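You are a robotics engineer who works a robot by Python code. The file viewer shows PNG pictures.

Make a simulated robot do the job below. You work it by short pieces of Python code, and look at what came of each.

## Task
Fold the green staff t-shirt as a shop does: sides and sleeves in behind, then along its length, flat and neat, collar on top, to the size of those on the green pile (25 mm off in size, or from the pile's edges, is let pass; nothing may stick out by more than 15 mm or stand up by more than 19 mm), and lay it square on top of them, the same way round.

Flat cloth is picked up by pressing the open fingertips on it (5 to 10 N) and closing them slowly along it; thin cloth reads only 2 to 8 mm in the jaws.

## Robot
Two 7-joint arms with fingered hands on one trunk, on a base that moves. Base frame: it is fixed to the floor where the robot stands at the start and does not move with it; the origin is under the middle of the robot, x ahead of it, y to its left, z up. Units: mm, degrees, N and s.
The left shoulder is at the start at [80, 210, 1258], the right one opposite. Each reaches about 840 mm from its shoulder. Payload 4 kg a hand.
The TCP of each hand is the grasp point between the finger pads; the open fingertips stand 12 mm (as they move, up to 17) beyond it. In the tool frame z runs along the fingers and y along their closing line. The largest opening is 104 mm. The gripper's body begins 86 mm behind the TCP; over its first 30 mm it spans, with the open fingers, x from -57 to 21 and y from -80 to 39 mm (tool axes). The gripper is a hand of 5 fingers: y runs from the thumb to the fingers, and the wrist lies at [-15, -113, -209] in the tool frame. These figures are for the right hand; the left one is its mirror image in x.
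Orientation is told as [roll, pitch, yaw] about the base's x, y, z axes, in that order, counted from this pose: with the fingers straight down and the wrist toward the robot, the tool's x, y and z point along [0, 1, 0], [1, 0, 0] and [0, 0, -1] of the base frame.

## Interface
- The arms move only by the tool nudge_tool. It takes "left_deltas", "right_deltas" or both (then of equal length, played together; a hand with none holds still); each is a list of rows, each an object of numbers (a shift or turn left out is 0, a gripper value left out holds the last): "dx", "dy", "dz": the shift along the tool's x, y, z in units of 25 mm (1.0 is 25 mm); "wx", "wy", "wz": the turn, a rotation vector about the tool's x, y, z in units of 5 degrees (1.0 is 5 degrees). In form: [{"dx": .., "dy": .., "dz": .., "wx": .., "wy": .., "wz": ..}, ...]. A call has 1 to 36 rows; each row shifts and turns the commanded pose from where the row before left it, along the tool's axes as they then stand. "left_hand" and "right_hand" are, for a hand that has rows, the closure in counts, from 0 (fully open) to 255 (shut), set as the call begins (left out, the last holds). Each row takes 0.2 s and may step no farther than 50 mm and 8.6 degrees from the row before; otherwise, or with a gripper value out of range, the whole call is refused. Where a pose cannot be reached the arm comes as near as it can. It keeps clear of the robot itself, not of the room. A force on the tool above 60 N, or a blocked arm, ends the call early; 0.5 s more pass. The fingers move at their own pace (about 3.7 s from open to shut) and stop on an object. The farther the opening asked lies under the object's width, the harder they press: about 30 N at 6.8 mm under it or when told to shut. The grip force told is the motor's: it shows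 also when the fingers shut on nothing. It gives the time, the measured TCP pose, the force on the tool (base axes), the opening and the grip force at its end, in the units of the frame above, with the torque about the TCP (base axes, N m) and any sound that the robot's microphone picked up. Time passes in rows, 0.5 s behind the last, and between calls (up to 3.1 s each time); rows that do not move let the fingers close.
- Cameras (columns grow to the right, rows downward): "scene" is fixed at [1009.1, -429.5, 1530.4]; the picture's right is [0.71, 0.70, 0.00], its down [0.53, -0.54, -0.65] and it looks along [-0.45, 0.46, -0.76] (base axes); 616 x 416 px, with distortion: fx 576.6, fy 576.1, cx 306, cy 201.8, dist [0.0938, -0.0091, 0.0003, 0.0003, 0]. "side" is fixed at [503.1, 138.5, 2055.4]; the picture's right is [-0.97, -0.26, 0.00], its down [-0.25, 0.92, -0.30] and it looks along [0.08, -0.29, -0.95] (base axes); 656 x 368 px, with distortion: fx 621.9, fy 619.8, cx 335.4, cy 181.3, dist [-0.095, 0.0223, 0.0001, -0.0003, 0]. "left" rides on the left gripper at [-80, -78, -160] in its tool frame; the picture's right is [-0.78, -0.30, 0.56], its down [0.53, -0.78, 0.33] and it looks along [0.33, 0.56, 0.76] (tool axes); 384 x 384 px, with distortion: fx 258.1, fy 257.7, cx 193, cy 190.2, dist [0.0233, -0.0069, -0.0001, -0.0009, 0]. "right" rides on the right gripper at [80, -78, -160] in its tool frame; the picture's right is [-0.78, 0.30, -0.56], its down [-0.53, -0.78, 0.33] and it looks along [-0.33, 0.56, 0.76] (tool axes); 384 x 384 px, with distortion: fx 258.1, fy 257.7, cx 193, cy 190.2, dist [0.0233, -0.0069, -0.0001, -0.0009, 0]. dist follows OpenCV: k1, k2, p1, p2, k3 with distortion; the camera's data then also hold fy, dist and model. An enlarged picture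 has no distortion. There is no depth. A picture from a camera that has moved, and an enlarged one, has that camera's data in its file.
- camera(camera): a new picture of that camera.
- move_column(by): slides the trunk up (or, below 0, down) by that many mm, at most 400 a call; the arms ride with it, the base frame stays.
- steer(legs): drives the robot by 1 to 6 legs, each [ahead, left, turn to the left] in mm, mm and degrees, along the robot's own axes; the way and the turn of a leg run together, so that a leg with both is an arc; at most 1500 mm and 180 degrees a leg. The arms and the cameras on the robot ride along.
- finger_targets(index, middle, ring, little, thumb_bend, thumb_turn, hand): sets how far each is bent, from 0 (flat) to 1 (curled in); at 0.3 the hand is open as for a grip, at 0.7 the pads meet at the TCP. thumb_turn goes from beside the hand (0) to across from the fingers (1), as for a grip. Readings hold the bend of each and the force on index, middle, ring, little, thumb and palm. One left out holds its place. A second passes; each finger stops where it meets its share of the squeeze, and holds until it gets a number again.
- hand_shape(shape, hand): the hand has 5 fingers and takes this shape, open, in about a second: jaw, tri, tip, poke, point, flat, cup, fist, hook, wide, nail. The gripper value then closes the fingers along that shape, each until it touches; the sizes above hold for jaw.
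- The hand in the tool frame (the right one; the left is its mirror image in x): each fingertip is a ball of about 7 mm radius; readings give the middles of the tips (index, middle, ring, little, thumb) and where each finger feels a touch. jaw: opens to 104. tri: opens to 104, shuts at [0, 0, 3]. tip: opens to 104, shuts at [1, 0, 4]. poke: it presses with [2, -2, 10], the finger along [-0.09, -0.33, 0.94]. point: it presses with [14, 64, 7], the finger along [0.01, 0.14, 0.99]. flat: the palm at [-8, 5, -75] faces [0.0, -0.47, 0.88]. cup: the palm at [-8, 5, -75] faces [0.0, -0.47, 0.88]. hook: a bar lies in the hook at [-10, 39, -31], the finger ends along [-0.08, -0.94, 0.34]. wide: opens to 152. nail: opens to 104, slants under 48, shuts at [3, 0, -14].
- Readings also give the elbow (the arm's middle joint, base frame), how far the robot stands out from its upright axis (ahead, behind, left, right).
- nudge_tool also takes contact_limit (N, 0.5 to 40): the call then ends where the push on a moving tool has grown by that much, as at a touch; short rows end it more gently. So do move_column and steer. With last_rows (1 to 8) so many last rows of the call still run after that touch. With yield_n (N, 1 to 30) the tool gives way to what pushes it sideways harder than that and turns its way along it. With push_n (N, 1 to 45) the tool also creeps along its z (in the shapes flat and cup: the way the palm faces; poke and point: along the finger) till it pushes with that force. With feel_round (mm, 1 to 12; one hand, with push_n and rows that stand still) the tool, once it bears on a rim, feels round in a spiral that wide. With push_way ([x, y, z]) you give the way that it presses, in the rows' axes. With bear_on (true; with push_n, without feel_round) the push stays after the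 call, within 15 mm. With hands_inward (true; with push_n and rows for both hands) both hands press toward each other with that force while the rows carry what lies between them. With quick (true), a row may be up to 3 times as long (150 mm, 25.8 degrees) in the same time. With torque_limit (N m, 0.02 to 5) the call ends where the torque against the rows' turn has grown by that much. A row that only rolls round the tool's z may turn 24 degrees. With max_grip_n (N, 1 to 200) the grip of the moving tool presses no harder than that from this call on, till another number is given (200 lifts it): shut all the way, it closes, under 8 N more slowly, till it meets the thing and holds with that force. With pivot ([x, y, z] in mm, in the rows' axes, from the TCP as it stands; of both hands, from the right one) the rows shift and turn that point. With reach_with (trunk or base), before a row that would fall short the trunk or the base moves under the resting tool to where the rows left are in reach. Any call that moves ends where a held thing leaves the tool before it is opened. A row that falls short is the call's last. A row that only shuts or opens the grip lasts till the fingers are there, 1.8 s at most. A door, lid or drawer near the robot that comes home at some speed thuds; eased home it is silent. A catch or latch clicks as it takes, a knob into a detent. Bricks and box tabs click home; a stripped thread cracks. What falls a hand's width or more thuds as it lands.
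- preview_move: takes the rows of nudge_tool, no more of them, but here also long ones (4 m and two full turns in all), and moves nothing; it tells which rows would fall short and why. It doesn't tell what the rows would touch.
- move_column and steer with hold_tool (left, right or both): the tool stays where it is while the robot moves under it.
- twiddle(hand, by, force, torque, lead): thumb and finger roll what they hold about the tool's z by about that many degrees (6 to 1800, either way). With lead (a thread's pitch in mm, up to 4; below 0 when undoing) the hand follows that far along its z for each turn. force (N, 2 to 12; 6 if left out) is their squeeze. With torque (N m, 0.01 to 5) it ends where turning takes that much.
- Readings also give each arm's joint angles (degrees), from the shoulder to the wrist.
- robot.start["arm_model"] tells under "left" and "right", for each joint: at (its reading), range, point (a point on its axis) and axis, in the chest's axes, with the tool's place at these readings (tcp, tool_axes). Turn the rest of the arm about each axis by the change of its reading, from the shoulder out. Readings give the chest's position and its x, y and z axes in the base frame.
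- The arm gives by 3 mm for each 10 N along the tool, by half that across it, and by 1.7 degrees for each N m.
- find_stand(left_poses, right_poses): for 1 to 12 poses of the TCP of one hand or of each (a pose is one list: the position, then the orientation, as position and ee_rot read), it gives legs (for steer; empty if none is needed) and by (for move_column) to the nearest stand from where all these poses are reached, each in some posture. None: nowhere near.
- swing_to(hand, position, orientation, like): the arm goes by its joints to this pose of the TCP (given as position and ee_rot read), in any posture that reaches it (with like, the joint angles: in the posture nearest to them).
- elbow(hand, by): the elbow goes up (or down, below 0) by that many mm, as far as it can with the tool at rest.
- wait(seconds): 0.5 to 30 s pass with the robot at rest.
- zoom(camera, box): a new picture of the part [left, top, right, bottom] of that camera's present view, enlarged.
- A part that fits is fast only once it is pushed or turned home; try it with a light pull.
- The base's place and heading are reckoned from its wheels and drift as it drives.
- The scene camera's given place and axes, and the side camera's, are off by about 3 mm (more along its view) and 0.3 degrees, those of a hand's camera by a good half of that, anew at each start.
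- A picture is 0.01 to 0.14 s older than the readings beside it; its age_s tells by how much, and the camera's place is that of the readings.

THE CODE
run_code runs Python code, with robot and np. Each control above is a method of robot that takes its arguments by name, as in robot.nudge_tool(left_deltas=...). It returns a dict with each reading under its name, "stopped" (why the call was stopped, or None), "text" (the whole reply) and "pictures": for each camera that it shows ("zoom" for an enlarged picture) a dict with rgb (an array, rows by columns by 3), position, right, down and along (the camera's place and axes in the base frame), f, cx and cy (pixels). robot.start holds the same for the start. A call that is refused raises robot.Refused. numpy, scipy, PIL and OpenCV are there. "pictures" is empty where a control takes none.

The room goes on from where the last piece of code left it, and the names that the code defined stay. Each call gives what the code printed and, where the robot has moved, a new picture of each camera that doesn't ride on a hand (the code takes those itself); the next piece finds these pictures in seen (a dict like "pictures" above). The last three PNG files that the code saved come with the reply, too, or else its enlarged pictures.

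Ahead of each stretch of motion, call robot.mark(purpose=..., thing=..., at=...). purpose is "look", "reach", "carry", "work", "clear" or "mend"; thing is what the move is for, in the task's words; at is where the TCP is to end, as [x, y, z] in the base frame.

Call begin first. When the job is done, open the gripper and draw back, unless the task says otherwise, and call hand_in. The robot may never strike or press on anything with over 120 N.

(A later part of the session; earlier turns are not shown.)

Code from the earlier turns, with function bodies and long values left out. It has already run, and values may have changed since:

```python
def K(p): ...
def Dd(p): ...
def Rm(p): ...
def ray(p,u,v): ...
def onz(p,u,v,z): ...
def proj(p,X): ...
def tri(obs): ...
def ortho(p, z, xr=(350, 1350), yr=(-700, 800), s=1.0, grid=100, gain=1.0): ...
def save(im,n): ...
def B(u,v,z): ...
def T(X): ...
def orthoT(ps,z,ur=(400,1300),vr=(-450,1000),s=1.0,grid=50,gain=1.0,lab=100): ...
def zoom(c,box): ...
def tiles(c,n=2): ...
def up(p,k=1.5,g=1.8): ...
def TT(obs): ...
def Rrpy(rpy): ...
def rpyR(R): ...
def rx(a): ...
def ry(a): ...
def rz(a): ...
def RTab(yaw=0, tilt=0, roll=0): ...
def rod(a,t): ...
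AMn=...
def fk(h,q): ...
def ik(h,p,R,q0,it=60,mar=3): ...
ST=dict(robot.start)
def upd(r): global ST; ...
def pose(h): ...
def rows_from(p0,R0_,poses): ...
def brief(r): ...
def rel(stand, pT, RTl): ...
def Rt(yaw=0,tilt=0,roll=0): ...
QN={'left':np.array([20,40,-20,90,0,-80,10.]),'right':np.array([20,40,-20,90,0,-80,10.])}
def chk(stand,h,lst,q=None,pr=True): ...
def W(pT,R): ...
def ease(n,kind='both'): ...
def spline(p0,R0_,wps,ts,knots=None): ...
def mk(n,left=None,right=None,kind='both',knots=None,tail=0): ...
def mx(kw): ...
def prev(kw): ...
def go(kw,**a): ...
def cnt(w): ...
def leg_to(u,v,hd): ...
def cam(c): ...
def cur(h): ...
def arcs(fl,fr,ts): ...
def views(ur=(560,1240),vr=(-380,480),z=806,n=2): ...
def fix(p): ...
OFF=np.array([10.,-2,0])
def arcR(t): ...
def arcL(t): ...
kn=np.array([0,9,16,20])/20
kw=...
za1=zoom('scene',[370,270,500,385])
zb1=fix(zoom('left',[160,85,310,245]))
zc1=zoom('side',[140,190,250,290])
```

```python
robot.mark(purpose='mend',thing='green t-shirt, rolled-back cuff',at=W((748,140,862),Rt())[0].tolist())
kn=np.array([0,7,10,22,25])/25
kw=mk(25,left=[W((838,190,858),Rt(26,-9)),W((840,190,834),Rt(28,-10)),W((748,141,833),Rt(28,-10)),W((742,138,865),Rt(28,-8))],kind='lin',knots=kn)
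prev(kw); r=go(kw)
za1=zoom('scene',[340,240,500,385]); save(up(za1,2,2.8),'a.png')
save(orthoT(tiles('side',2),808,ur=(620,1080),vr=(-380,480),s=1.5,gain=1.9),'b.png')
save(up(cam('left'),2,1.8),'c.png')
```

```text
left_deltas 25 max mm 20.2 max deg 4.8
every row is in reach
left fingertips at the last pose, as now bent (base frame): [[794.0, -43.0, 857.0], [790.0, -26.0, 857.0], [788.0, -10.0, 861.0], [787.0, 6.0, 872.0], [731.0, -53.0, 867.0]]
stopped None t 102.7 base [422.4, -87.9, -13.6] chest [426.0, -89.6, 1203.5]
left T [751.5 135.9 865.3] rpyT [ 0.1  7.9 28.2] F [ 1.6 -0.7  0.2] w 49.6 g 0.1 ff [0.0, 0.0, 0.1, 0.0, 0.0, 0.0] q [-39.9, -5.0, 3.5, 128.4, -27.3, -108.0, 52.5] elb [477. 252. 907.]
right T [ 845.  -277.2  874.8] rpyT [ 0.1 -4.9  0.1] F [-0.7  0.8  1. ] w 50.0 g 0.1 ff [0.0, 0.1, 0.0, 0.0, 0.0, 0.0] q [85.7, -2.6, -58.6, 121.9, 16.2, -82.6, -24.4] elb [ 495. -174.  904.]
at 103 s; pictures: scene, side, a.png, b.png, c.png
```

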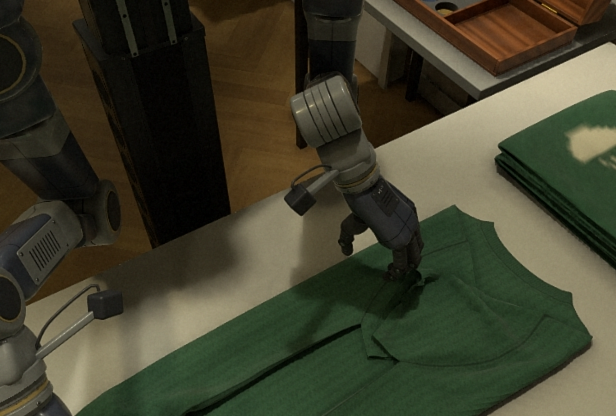

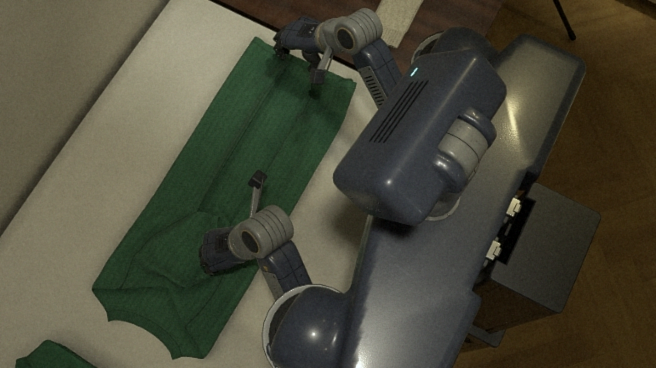

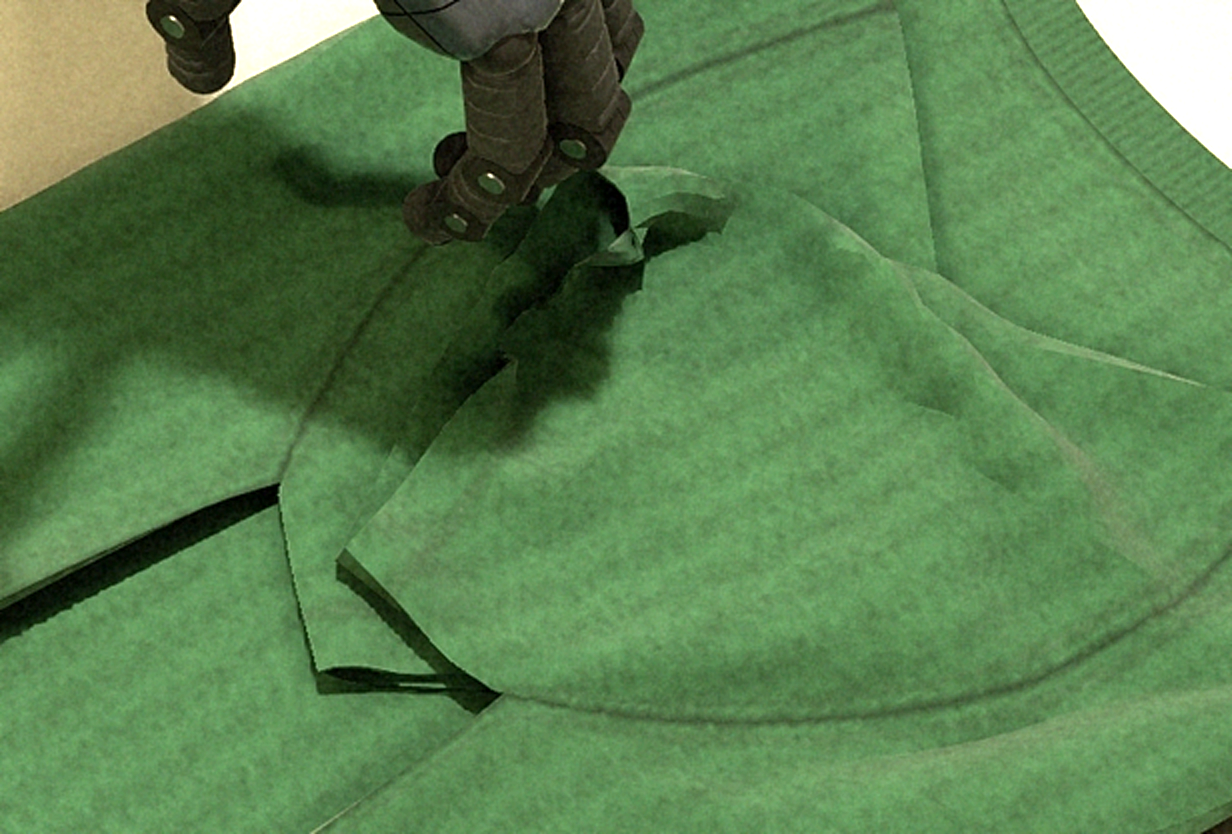

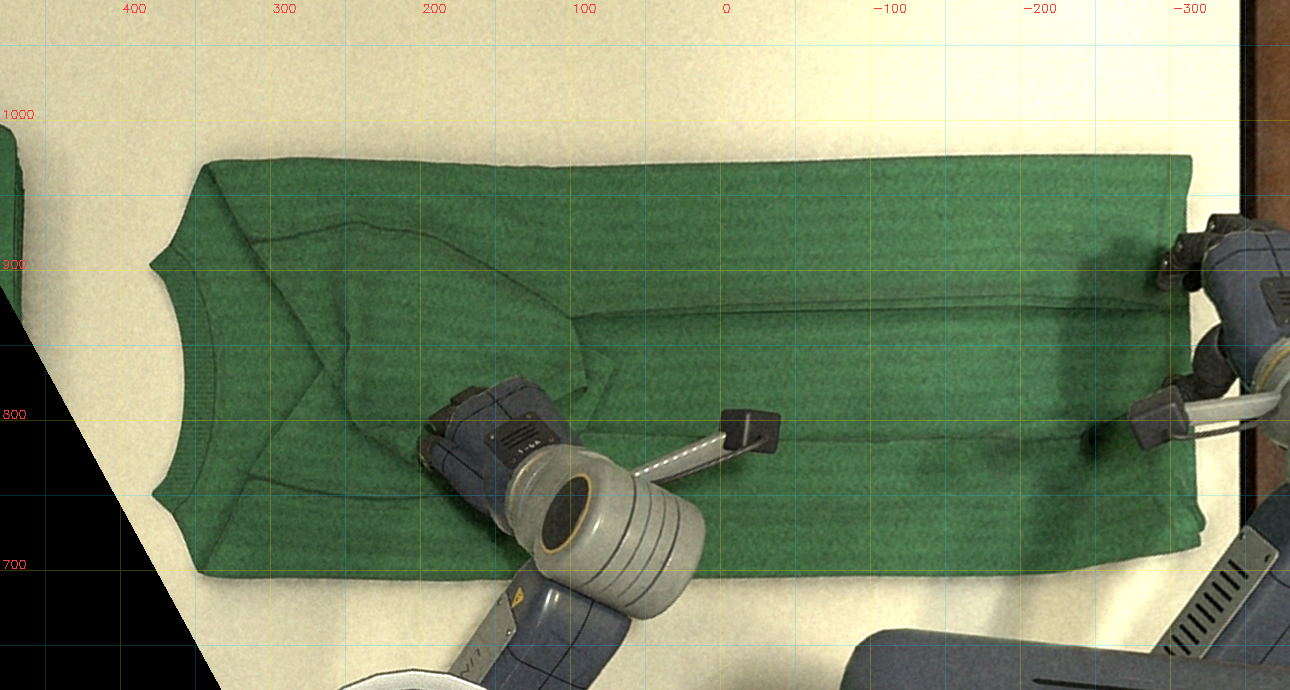

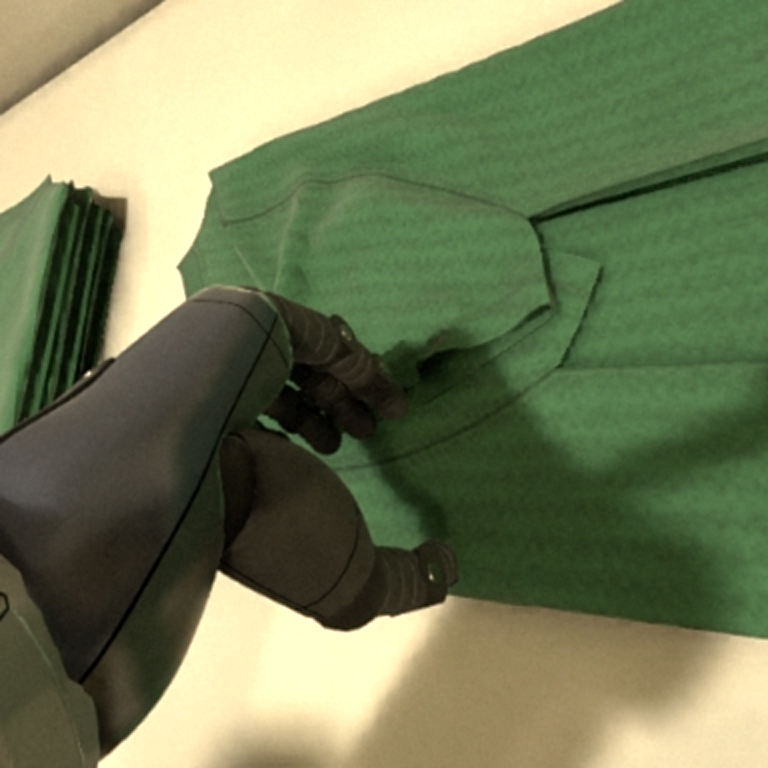

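```python
za1=zoom('scene',[380,245,482,320]); zc1=zoom('side',[150,220,260,310])
save(up(za1,2,3.2),'a.png'); save(up(zc1,2,3.2),'c.png')
save(np.hstack([orthoT([za1],822,ur=(720,860),vr=(140,280),s=5,gain=3.2,grid=20,lab=20),orthoT([zc1],822,ur=(720,860),vr=(140,280),s=5,gain=3.2,grid=20,lab=20)]),'b.png')
```

```text
at 103 s; pictures: a.png, c.png, b.png
```

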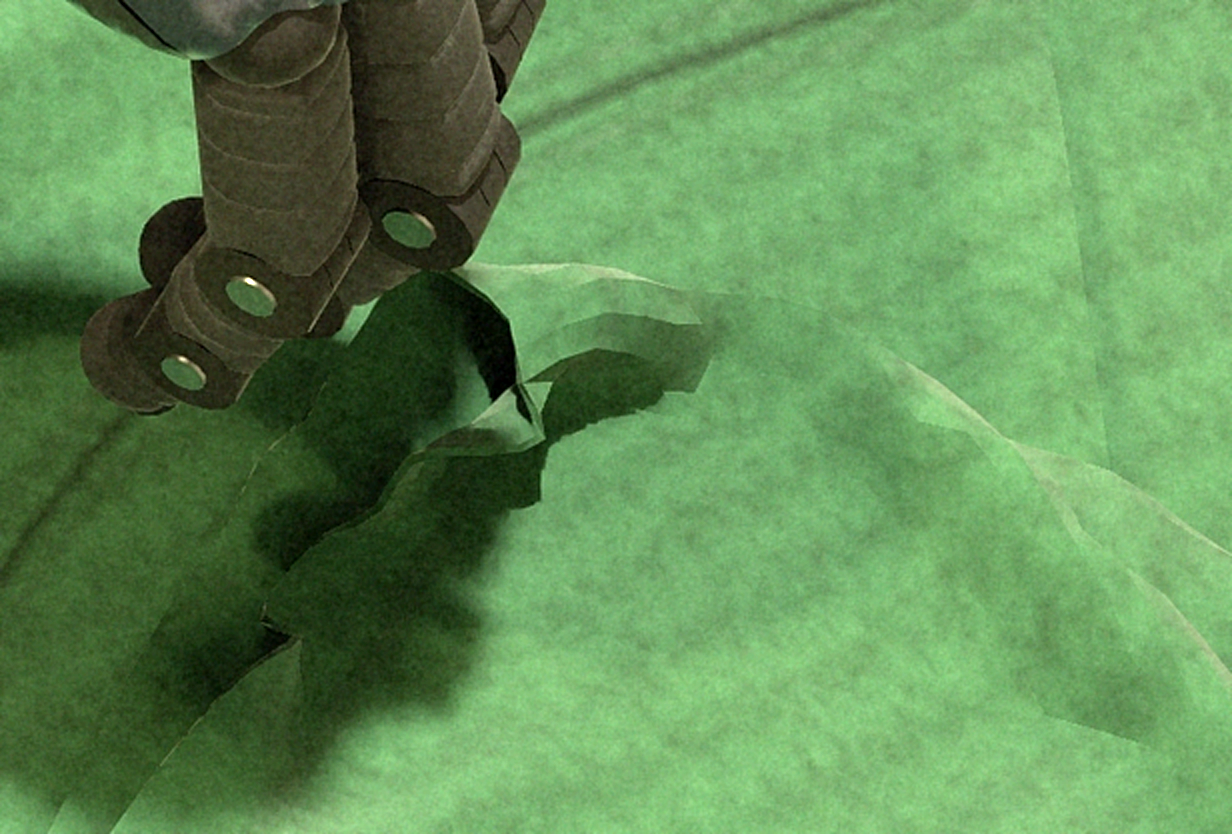

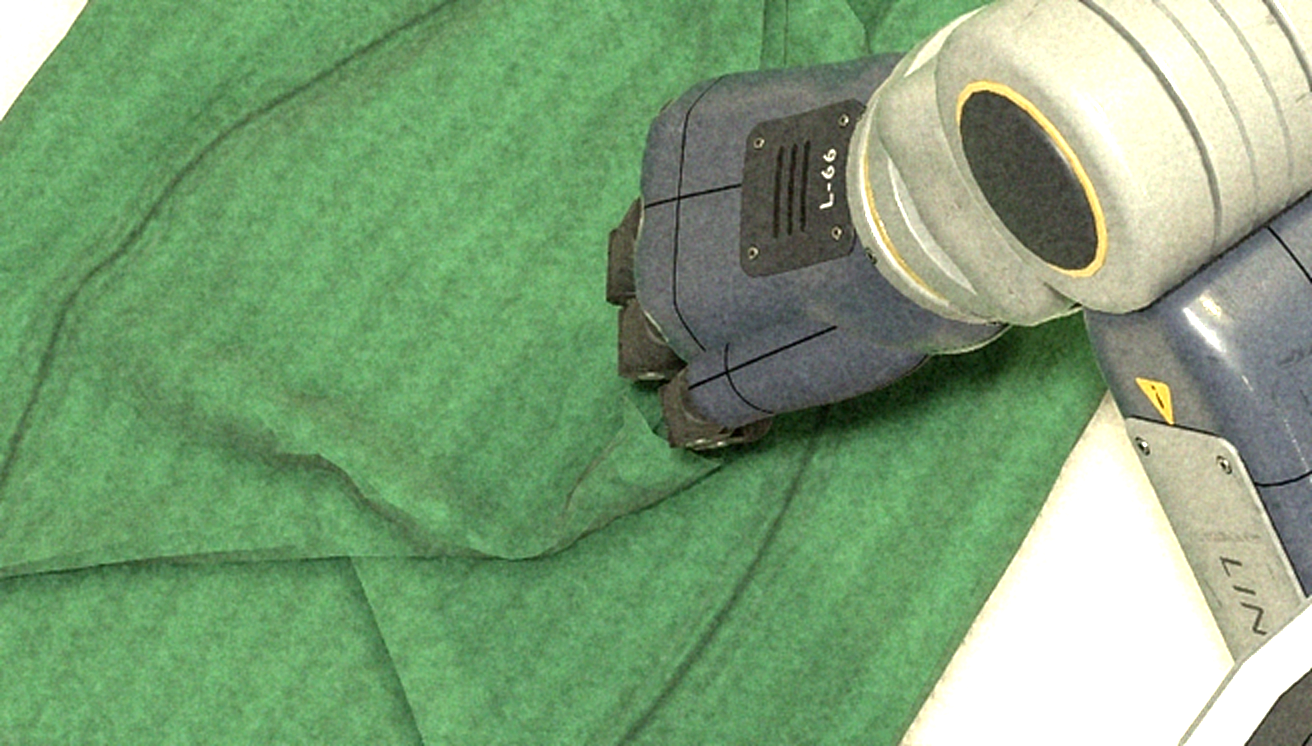

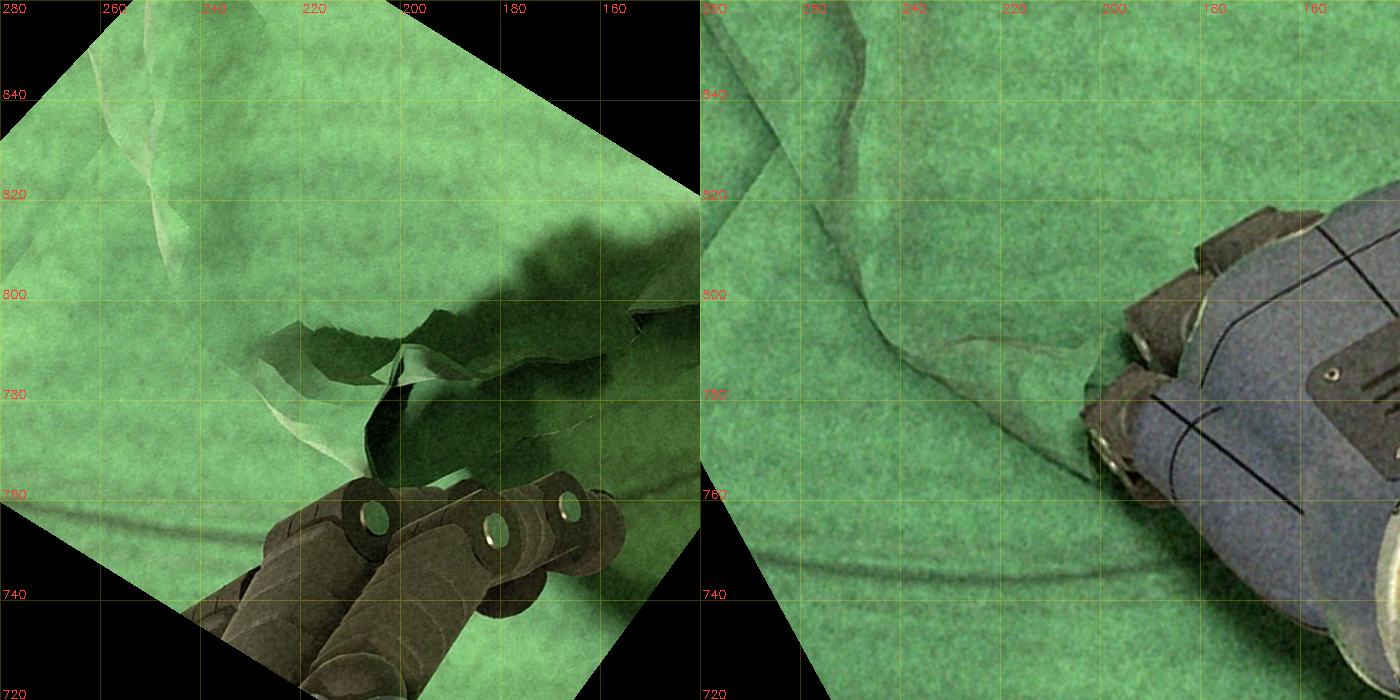

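```python
def segd(a,b,c,d):
    s=np.linspace(0,1,12)[:,None]; A=a+(b-a)*s; C=c+(d-c)*s
    return np.sqrt(((A[:,None]-C[None])**2).sum(2)).min()
def caps(h,q):
    p,R,P,A=fk(h,q); sx=1 if h=='right' else -1
    wr=P[5]; camp=p+R@np.array([80*sx,-78,-160.])
    return [(P[1],P[3],52),(P[3],wr,45),(wr,p+R@np.array([-15*sx,-15,-75.]),45),(p+R@np.array([-15*sx,0,-60.]),p+R@np.array([-12*sx,10,-15.]),32),(camp,wr,20)]
def clear(ql,qr): return min(segd(a,b,c,d)-r1-r2 for a,b,r1 in caps('left',ql) for c,d,r2 in caps('right',qr))
def evalpath(st,path,q0=None,pr=False):
    ql,qr=(QN['left'],QN['right']) if q0 is None else q0
    worst=dict(e=0,m=999,c=999,z=9999)
    for (pl_,Rl),(pr_,Rr) in path:
        a,Ra=rel(st,pl_,Rl); b,Rb=rel(st,pr_,Rr)
        ql,el,Pl=ik('left',a,Ra,ql,it=40); qr,er,Pr=ik('right',b,Rb,qr,it=40)
        ml=np.minimum(ql-AMn['left']['rg'][:,0],AMn['left']['rg'][:,1]-ql).min(); mr=np.minimum(qr-AMn['right']['rg'][:,0],AMn['right']['rg'][:,1]-qr).min()
        c=clear(ql,qr); z=min(Pl[3][2],Pr[3][2])+st[3]
        worst=dict(e=max(worst['e'],el,er),m=min(worst['m'],ml,mr),c=min(worst['c'],c),z=min(worst['z'],z))
        if pr: print(np.round(pl_),'e',round(el),round(er),'ql',np.round(ql),'qr',np.round(qr),'clr',round(c),'elbz',round(z))
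    return {k:round(float(v)) for k,v in worst.items()},(ql,qr)
def lenpath(t):
    v=-270+595*t; z=815+15*t+190*4*t*(1-t)
    return ((938-6*t,v,z),Rt(-90,15*t)),((740-10*t,v,z),Rt(90,-15*t))
LP=[lenpath(t) for t in np.linspace(0,1,7)]
import time; t0=time.time()
for st in [(420,10,-20,1260),(440,40,-20,1300),(440,100,-30,1260),(440,100,-30,1330),(440,150,-35,1300),(440,200,-45,1300),(400,100,-30,1300),(400,150,-45,1280),(440,60,-30,1330),(440,250,-55,1300)]:
    print(st,evalpath(st,LP)[0])
print(time.time()-t0)
```

```text
(420, 10, -20, 1260) {'e': 143, 'm': 3, 'c': -52, 'z': 987}
(440, 40, -20, 1300) {'e': 0, 'm': 8, 'c': 53, 'z': 1019}
(440, 100, -30, 1260) {'e': 0, 'm': 9, 'c': 16, 'z': 1005}
(440, 100, -30, 1330) {'e': 49, 'm': 3, 'c': 9, 'z': 1046}
(440, 150, -35, 1300) {'e': 66, 'm': 3, 'c': -12, 'z': 1009}
(440, 200, -45, 1300) {'e': 111, 'm': 3, 'c': -39, 'z': 1002}
(400, 100, -30, 1300) {'e': 19, 'm': 3, 'c': 54, 'z': 1057}
(400, 150, -45, 1280) {'e': 65, 'm': 3, 'c': -32, 'z': 999}
(440, 60, -30, 1330) {'e': 140, 'm': 3, 'c': -82, 'z': 1054}
(440, 250, -55, 1300) {'e': 303, 'm': 3, 'c': -48, 'z': 1000}
1.5586726665496826
at 103 s; pictures: none, as the robot has not moved
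```

```python
def seed(st,h,p,R):
    best=None; rng=np.random.default_rng(0); m=AMn[h]
    a,Ra=rel(st,p,R)
    for q0 in [QN[h],np.array([0,40,30,70,0,-70,0.]),np.array([60,30,-60,70,20,-70,-60.]),np.array([40,50,-60,60,40,-80,60.]),np.array([60,50,-70,50,60,-70,-90.]),np.array([0,60,-60,50,30,-60,-60.])]:
        q,e,P=ik(h,a,Ra,q0,it=50); mm=np.minimum(q-m['rg'][:,0],m['rg'][:,1]-q).min()
        sc=e*10-min(mm,25)+0.02*abs(q[4])+0.02*abs(q[2])
        if best is None or sc<best[0]: best=(sc,q)
    return best[1]
def ev(st,path,pr=False):
    q0=(seed(st,'left',*path[0][0]),seed(st,'right',*path[0][1])); return evalpath(st,path,q0,pr)
LP=[lenpath(t) for t in np.linspace(0,1,9)]
ev((440,40,-20,1300),LP,True)
res=[]
for u in (410,440,470):
  for v in (10,60,110):
    for hd in (-12,-22,-32):
      for z in (1240,1290):
        w,_=ev((u,v,hd,z),LP); res.append(((u,v,hd,z),w))
res.sort(key=lambda x:x[1]['e']*10-min(x[1]['m'],20)-min(x[1]['c'],60)/4)
for x in res[:12]: print(x)
```

```text
[ 938. -270.  815.] e 0 0 ql [-26.  52.   6.  20.  30. -50. -63.] qr [  61.   40.  -89.   73.   79.  -82. -100.] clr 97 elbz 1072
[ 937. -196.  900.] e 0 0 ql [-20.  37.   3.  60.  30. -74. -55.] qr [ 59.  48. -94.  95.  81. -80. -75.] clr 98 elbz 1049
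[ 936. -121.  961.] e 0 0 ql [ -7.  32.  -3.  79.  36. -88. -53.] qr [ 46.  55. -93. 106.  82. -76. -53.] clr 98 elbz 1035
[936. -47. 999.] e 0 0 ql [ 13.  30. -16.  91.  47. -96. -52.] qr [ 29.  62. -89. 109.  81. -73. -34.] clr 98 elbz 1031
[ 935.   28. 1012.] e 0 0 ql [ 41.  32. -37.  96.  62. -97. -53.] qr [ 11.  66. -86. 105.  78. -71. -19.] clr 98 elbz 1038
[ 934.  102. 1002.] e 0 0 ql [ 67.  38. -58.  95.  77. -93. -60.] qr [ -6.  67. -85.  95.  73. -70. -11.] clr 99 elbz 1056
[934. 176. 969.] e 0 0 ql [ 82.  42. -68.  88.  86. -91. -74.] qr [-23.  65. -82.  81.  68. -67. -10.] clr 93 elbz 1071
[933. 251. 911.] e 0 0 ql [ 89.  43. -72.  73.  91. -92. -93.] qr [-41.  62. -77.  59.  65. -62. -14.] clr 71 elbz 1078
[932. 325. 830.] e 0 0 ql [  83.   46.  -69.   44.   93.  -93. -117.] qr [-72.  64. -64.  10.  73. -50. -35.] clr 51 elbz 1086
((470, 60, -12, 1240), {'e': 0, 'm': 20, 'c': 72, 'z': 1000})
((440, 10, -12, 1240), {'e': 0, 'm': 21, 'c': 53, 'z': 1002})
((470, 10, -12, 1240), {'e': 0, 'm': 20, 'c': 50, 'z': 989})
((410, 60, -22, 1240), {'e': 0, 'm': 18, 'c': 57, 'z': 1005})
((470, 10, -12, 1290), {'e': 0, 'm': 18, 'c': 52, 'z': 1023})
((440, 60, -22, 1290), {'e': 0, 'm': 16, 'c': 55, 'z': 1024})
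((440, 60, -22, 1240), {'e': 0, 'm': 14, 'c': 52, 'z': 993})
((470, 110, -22, 1240), {'e': 0, 'm': 7, 'c': 62, 'z': 992})
((410, 10, -12, 1240), {'e': 0, 'm': 9, 'c': 51, 'z': 1015})
((470, 60, -22, 1290), {'e': 0, 'm': 11, 'c': 36, 'z': 1014})
((470, 60, -22, 1240), {'e': 0, 'm': 7, 'c': 45, 'z': 982})
((440, 10, -12, 1290), {'e': 0, 'm': 5, 'c': 51, 'z': 1035})
at 103 s; pictures: none, as the robot has not moved
```

```python
def curstand():
    x,y,h=ST['robot x, y, heading']; t=T([x,y,0])-OFF; return (t[0],t[1],h+13.6,ST['chest position'][2])
def virt(st,pT,R):
    c=curstand(); Rr=rz(c[2]-st[2]); p=Rr@(np.array(pT,float)-np.array([st[0],st[1],st[3]]))+np.array([c[0],c[1],c[3]])
    return W(p,Rr@R)
def vprev(st,path):
    kw={}
    for i,h in enumerate(('left','right')):
        p,R=pose(h); kw[h+'_deltas']=rows_from(p,R,[virt(st,*w[i]) for w in path])
    r=robot.preview_move(**kw); print(r['text']); return r
print(curstand())
stL=(455,55,-15,1255)
appr=[(((900,-100,930),Rt(-45)),((740,-290,900),Rt(45))),(((938,-270,880),Rt(-90)),((740,-270,880),Rt(90)))]
r=vprev(stL,appr+[lenpath(t) for t in np.linspace(0,1,13)]+[(((932,395,828),Rt(-90,0)),((730,395,828),Rt(90,0)))])
print([k for k in r.keys()])
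```

```text
(np.float64(421.2253183860956), np.float64(15.888656623679795), 0.0, 1203.5)
every row is in reach
left fingertips at the last pose, as now bent (base frame): [[887.0, 231.0, 773.0], [904.0, 232.0, 773.0], [920.0, 231.0, 777.0], [936.0, 229.0, 789.0], [892.0, 296.0, 774.0]]
right fingertips at the last pose, as now bent (base frame): [[681.0, 290.0, 770.0], [698.0, 290.0, 770.0], [715.0, 291.0, 774.0], [729.0, 294.0, 786.0], [689.0, 225.0, 771.0]]
['stopped', 'text', 'every row is in reach', 'left fingertips at the last pose, as now bent (base frame)', 'right fingertips at the last pose, as now bent (base frame)', 'pictures']
at 103 s; pictures: scene, side
```

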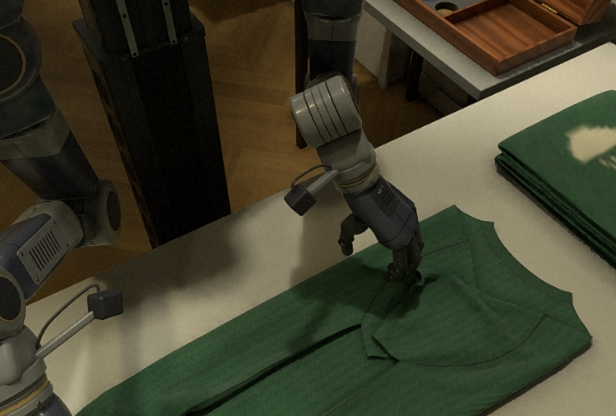

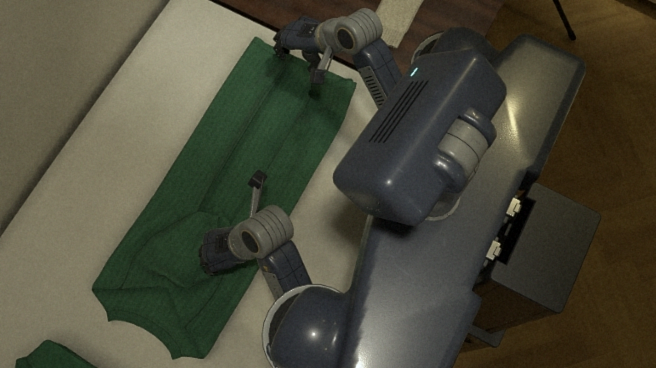

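```python
robot.mark(purpose='reach',thing='green t-shirt, hem corners',at=W((938,-276,850),Rt())[0].tolist())
r=upd(robot.move_column(by=52)); 
r=upd(robot.steer(legs=[leg_to(455,55,-15)])); brief(r); print(curstand())
kw=mk(24,left=[W((900,-110,925),Rt(-45)),W((938,-276,850),Rt(-90))],right=[W((752,-305,905),Rt(42)),W((740,-276,850),Rt(90))],knots=np.array([0,.52,1]))
rp=prev(kw)
if 'every row is in reach' in rp['text']:
    r=go(kw,left_hand=cnt(40),right_hand=cnt(40))
    pl=cam('left'); pr=cam('right')
    save(np.hstack([up(pl,2,1.5),up(pr,2,1.3)]),'c.png')
    save(np.hstack([orthoT([fix(pl)],805,ur=(660,1040),vr=(-400,-150),s=2.5,gain=1.5,grid=20,lab=40),orthoT([fix(pr)],805,ur=(660,1040),vr=(-400,-150),s=2.5,gain=1.3,grid=20,lab=40)]),'a.png')
```

```text
stopped None t 105.7 base [465.9, -54.9, -28.8] chest [468.5, -58.8, 1255.8]
left T [807.3  88.5 917. ] rpyT [ 0.2  8.  13.1] F [ 0.6 -0.6  0.9] w 49.6 g 0.0 ff [0.0, 0.1, 0.1, 0.0, 0.1, 0.0] q [-43.9, -4.9, 7.6, 128.3, -26.9, -108.1, 52.7] elb [574. 273. 959.]
right T [ 789.3 -334.9  926.8] rpyT [  0.1  -4.9 -15. ] F [-2.1 -0.2  0.7] w 50.0 g 0.1 ff [0.0, 0.1, 0.0, 0.0, 0.1, 0.0] q [89.7, -2.7, -62.6, 121.8, 16.1, -82.7, -24.6] elb [ 478. -143.  957.]
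(np.float64(455.7459321788769), np.float64(58.19205156273449), -15.200000000000001, 1255.8)
left_deltas 24 max mm 22.8 max deg 6.4
right_deltas 24 max mm 6.7 max deg 6.3
every row is in reach
left fingertips at the last pose, as now bent (base frame): [[842.0, -523.0, 847.0], [858.0, -527.0, 847.0], [873.0, -531.0, 851.0], [888.0, -537.0, 863.0], [863.0, -461.0, 848.0]]
right fingertips at the last pose, as now bent (base frame): [[665.0, -414.0, 846.0], [681.0, -418.0, 846.0], [698.0, -421.0, 850.0], [712.0, -423.0, 862.0], [655.0, -479.0, 847.0]]
stopped None t 111.4 base [466.0, -54.9, -28.8] chest [468.6, -60.9, 1256.2]
left T [ 947.6 -278.6  850.2] rpyT [  0.    0.1 -90.2] F [ 0.1 -0.5  1. ] w 40.3 g 0.1 ff [0.0, 0.1, 0.0, 0.0, 0.0, 0.0] q [-33.4, 56.1, 3.1, 28.1, 26.2, -58.6, -52.8] elb [ 756.   56. 1072.]
right T [ 749.6 -278.3  849.9] rpyT [ 0.  -0.1 89.9] F [-1.4  0.5  1.4] w 38.4 g 0.1 ff [0.0, 0.1, 0.0, 0.0, 0.0, 0.1] q [74.2, 33.9, -74.3, 88.6, 70.0, -103.8, -96.0] elb [ 473. -333. 1004.]
at 111 s; pictures: scene, side, c.png, a.png
```

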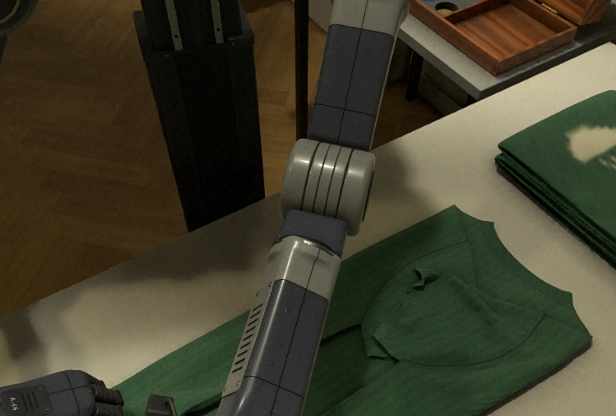

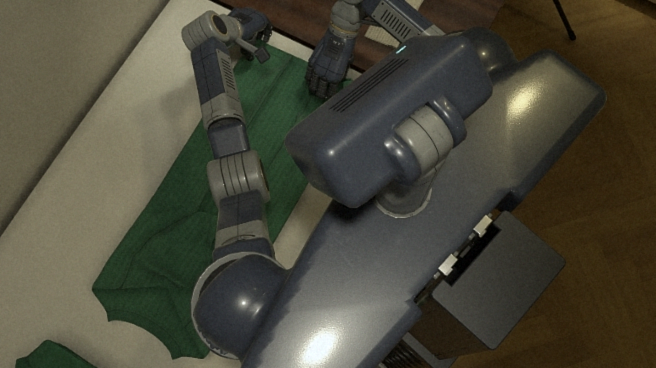

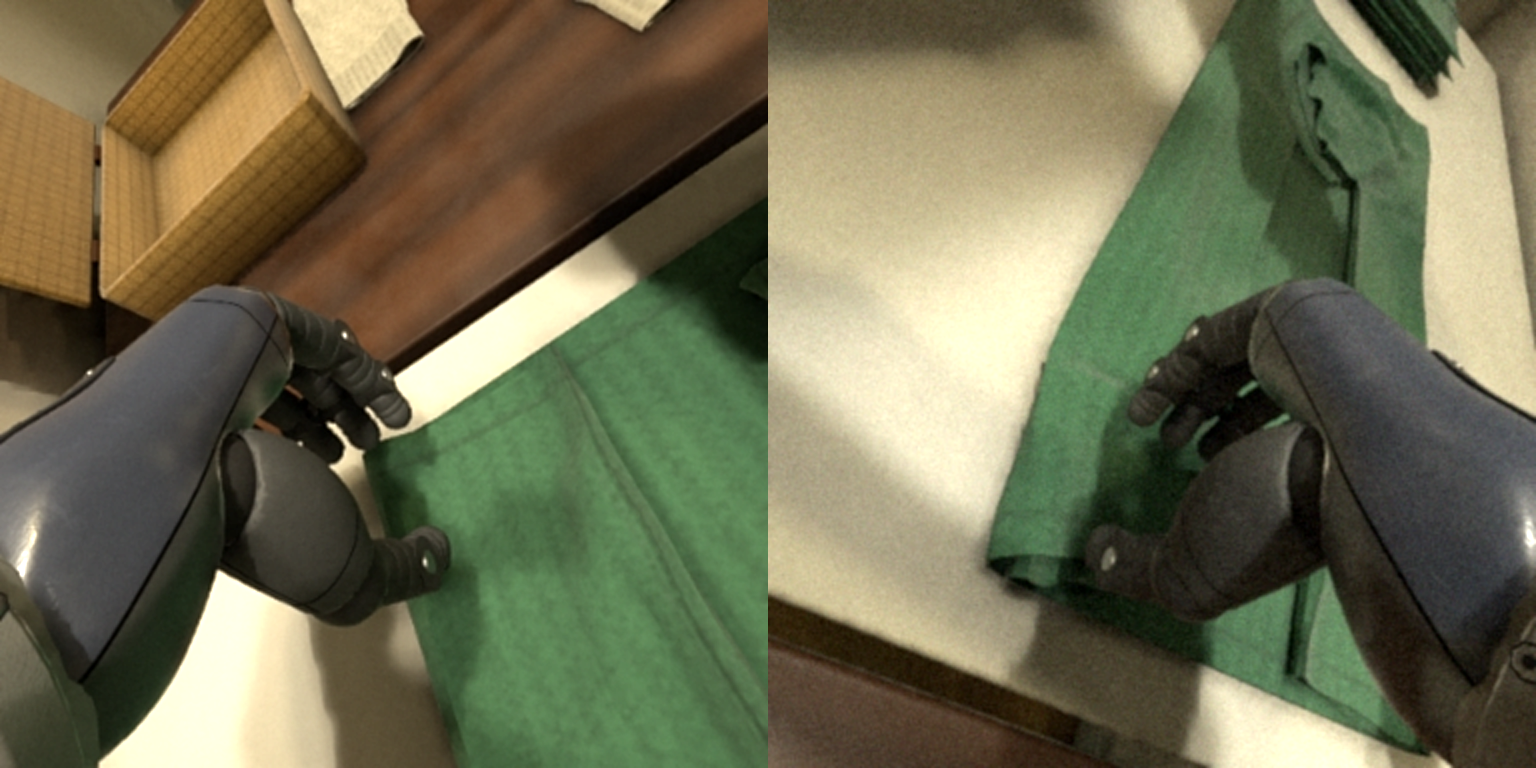

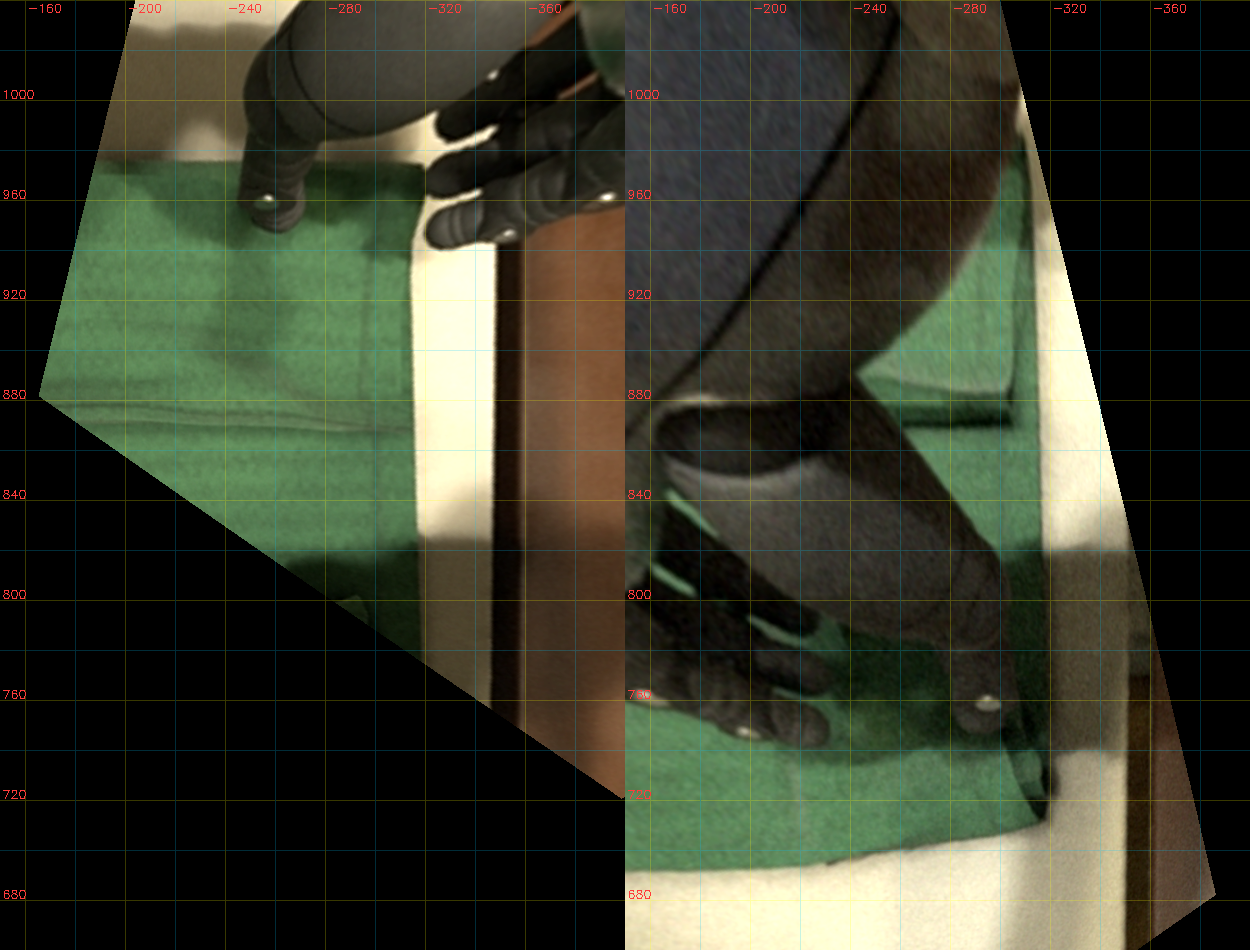

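```python
OFF=np.array([8.,-2,0])
robot.mark(purpose='reach',thing='green t-shirt, hem corners',at=W((938,-260,815),Rt())[0].tolist())
r=go(mk(5,left=[W((938,-274.5,821),Rt(-90))],right=[W((740,-272,821),Rt(90))]))
rows=[{'dz':0.06}]+[{} for _ in range(6)]
r=go(dict(left_deltas=rows,right_deltas=rows),push_n=7)
print(r['left_fingertips'],r['right_fingertips'])
save(np.hstack([up(zoom('left',[100,120,300,320]),2,1.8),up(zoom('right',[90,120,290,320]),2,1.8)]),'a.png')
```

```text
stopped None t 112.8 base [466.0, -54.9, -28.8] chest [468.6, -60.7, 1256.3]
left T [ 945.9 -275.8  820.9] rpyT [  0.3   0.  -89.7] F [ 1.1 -0.7  1.3] w 40.3 g 0.0 ff [0.1, 0.0, 0.0, 0.1, 0.0, 0.0] q [-33.5, 55.3, 3.6, 23.8, 27.1, -53.7, -55.3] elb [ 754.   58. 1069.]
right T [ 747.5 -274.1  820.9] rpyT [ 0.  -0.1 89.9] F [-2.3 -1.7  0.6] w 38.4 g 0.0 ff [0.1, 0.1, 0.0, 0.0, 0.0, 0.0] q [75.4, 31.3, -76.5, 85.6, 66.9, -101.0, -99.7] elb [ 469. -322.  997.]
stopped None t 114.7 base [465.9, -54.9, -28.8] chest [467.6, -59.5, 1256.3]
left T [ 945.9 -276.6  816.1] rpyT [  0.4  -0.4 -89.7] F [0.5 0.1 7.2] w 38.8 g 0.0 ff [0.1, 0.0, 0.1, 0.0, 0.1, 0.0] q [-33.5, 55.8, 3.9, 21.6, 27.7, -52.1, -56.6] elb [ 755.   57. 1071.]
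right T [ 747.7 -274.1  815. ] rpyT [-0.2 -0.2 89.8] F [-1.7  0.6  7. ] w 40.3 g 0.1 ff [0.0, 0.0, 0.0, 0.0, 0.0, 0.0] q [75.3, 31.0, -76.6, 84.4, 66.5, -100.2, -100.6] elb [ 469. -321.  997.]
[[-5.5, 25.1, 5.3], [11.0, 26.8, 4.0], [27.6, 27.5, -0.1], [42.9, 29.5, -12.2], [-0.4, -27.8, 3.3]] [[5.7, 27.5, 4.9], [-11.3, 26.9, 2.8], [-28.0, 28.1, -0.3], [-42.7, 30.2, -12.5], [-0.5, -28.4, 3.1]]
at 115 s; pictures: scene, side, a.png
```

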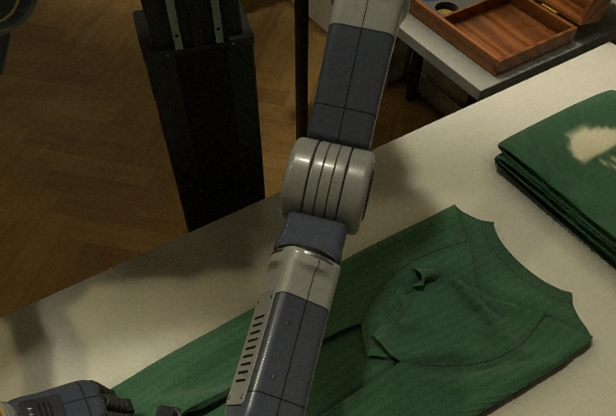

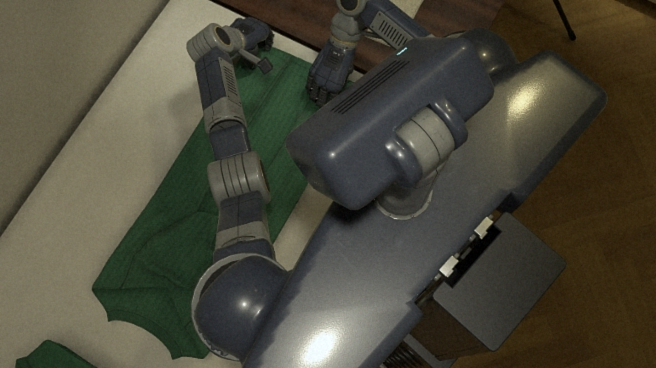

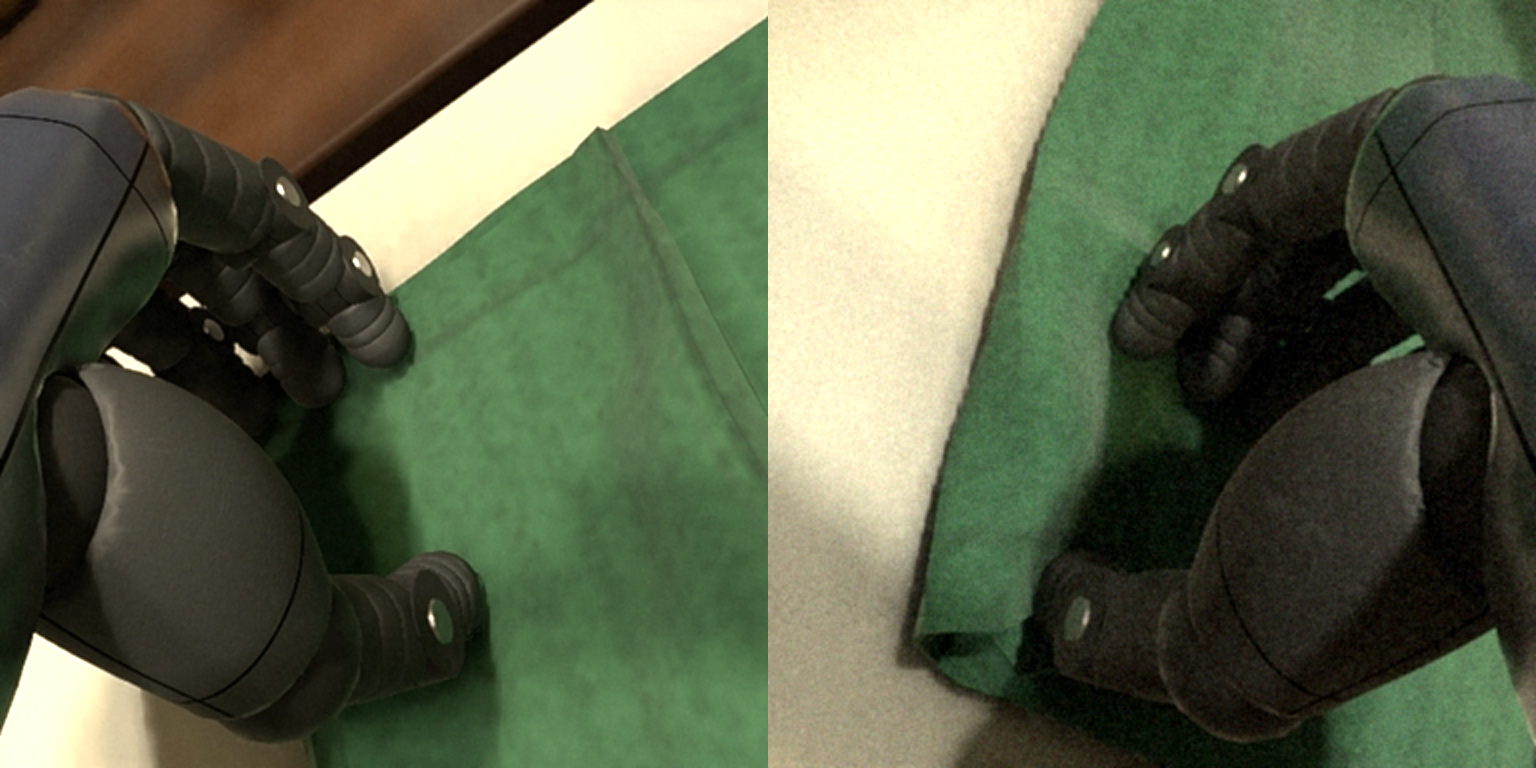

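```python
r=go(dict(left_deltas=[{'dy':-1.5/25} for _ in range(8)]+[{} for _ in range(4)],right_deltas=[{'dy':1.5/25} for _ in range(8)]+[{} for _ in range(4)]),left_hand=255,right_hand=255,push_n=6.5)
print(r['left_fingertips'],r['right_fingertips'])
save(np.hstack([up(zoom('left',[120,140,300,320]),2,2.0),up(zoom('right',[90,140,270,320]),2,1.9)]),'b.png')
```

```text
stopped None t 117.3 base [466.0, -54.9, -28.7] chest [468.2, -59.8, 1256.3]
left T [ 947.  -265.8  817.3] rpyT [  0.5  -0.4 -89.6] F [ 2.3 -1.6  7.5] w 0.0 g 29.8 ff [0.0, 0.0, 0.0, 0.0, 0.0, 0.1] q [-32.8, 52.9, 3.7, 27.2, 27.3, -54.6, -55.8] elb [ 751.   65. 1059.]
right T [ 748.5 -262.3  816.3] rpyT [-0.2 -0.1 89.8] F [-1.1 -1.2  5.8] w 0.0 g 30.2 ff [0.0, 0.0, 0.0, 0.0, 0.0, 0.1] q [75.6, 29.6, -77.4, 86.3, 65.5, -100.2, -99.1] elb [ 468. -315.  993.]
[[-6.7, 6.5, 5.0], [5.7, 6.6, 5.0], [27.9, -0.6, 1.1], [42.1, 2.5, -12.8], [-0.3, -10.1, 3.9]] [[6.2, 1.5, 4.3], [-7.6, 3.8, 3.8], [-28.0, 0.1, 0.7], [-42.3, 1.8, -11.9], [-0.4, -13.3, 4.2]]
at 117 s; pictures: scene, side, b.png
```

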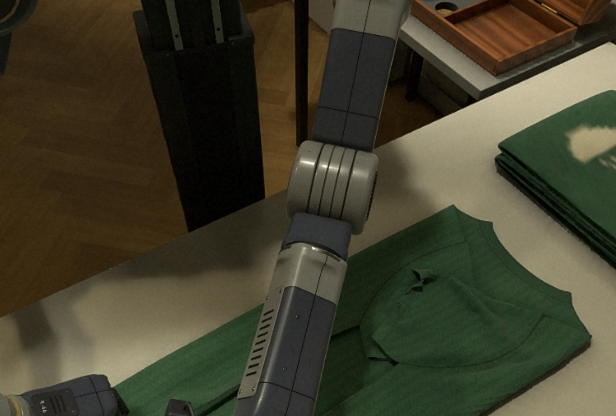

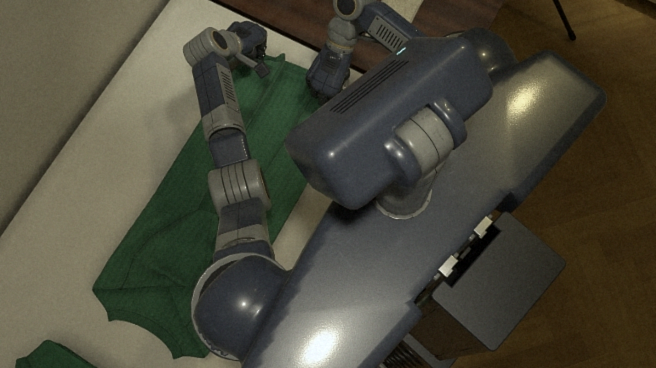

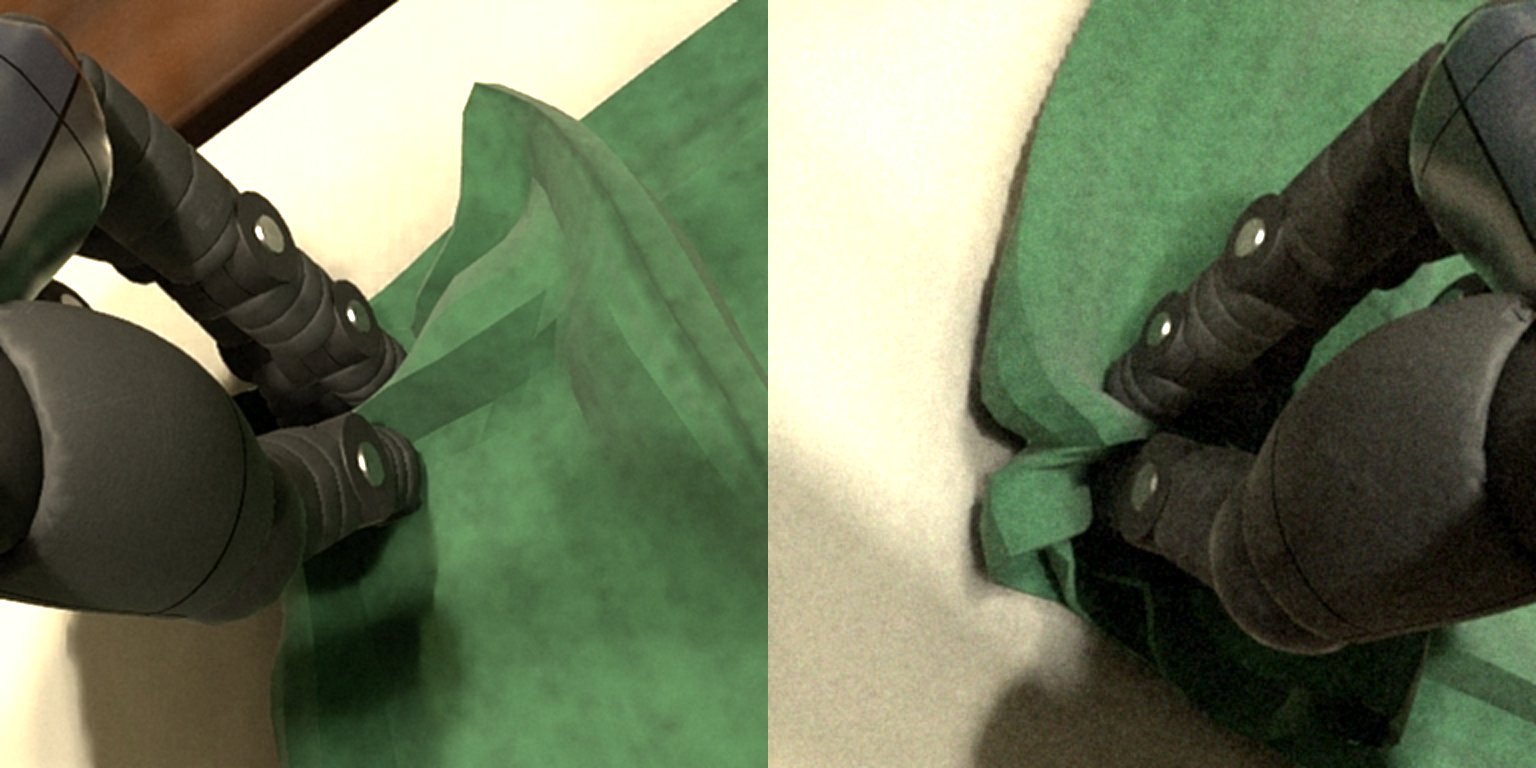

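```python
pL0,_=cur('left'); pR0,_=cur('right'); print(pL0,pR0)
VE=318
def fl(t):
    return (pL0[0]-6*t,pL0[1]+(VE-pL0[1])*t,817+21*t+190*4*t*(1-t)),Rt(-90,15*t)
def fr(t):
    return (pR0[0]-10*t,pR0[1]+(VE-pR0[1])*t,816+22*t+190*4*t*(1-t)),Rt(90,-15*t)
robot.mark(purpose='work',thing='green t-shirt, hem up to the shoulders',at=W(*fl(1))[0].tolist())
kw=arcs(fl,fr,0.14*ease(8)); mx(kw); r=go(kw)
save(np.hstack([up(cam('left'),2,1.6),up(cam('right'),2,1.5)]),'b.png')
save(up(zoom('side',[190,10,380,160]),2,2.6),'a.png')
```

```text
[ 939.0458949  -263.76130824  817.3       ] [ 740.45437072 -260.26037625  816.3       ]
left_deltas 8 max mm 21.3 max deg 0.7
right_deltas 8 max mm 21.3 max deg 0.4
stopped None t 119.3 base [466.0, -54.9, -28.8] chest [468.8, -60.1, 1255.9]
left T [ 945.8 -182.5  908.1] rpyT [ -0.5  -1.9 -90.4] F [-0.2 -0.7  0.4] w 0.0 g 30.0 ff [0.0, 0.0, 0.0, 0.1, 0.0, 0.0] q [-26.5, 41.4, 4.3, 63.7, 27.8, -80.7, -51.1] elb [ 735.  112. 1018.]
right T [ 746.3 -180.8  908.1] rpyT [ 0.1  2.1 90.2] F [-1.5 -1.6 -0.8] w 0.0 g 30.3 ff [0.0, 0.1, 0.0, 0.1, 0.0, 0.1] q [68.9, 34.8, -81.1, 107.5, 71.8, -100.9, -71.8] elb [ 488. -340. 1008.]
at 120 s; pictures: scene, side, b.png, a.png
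```

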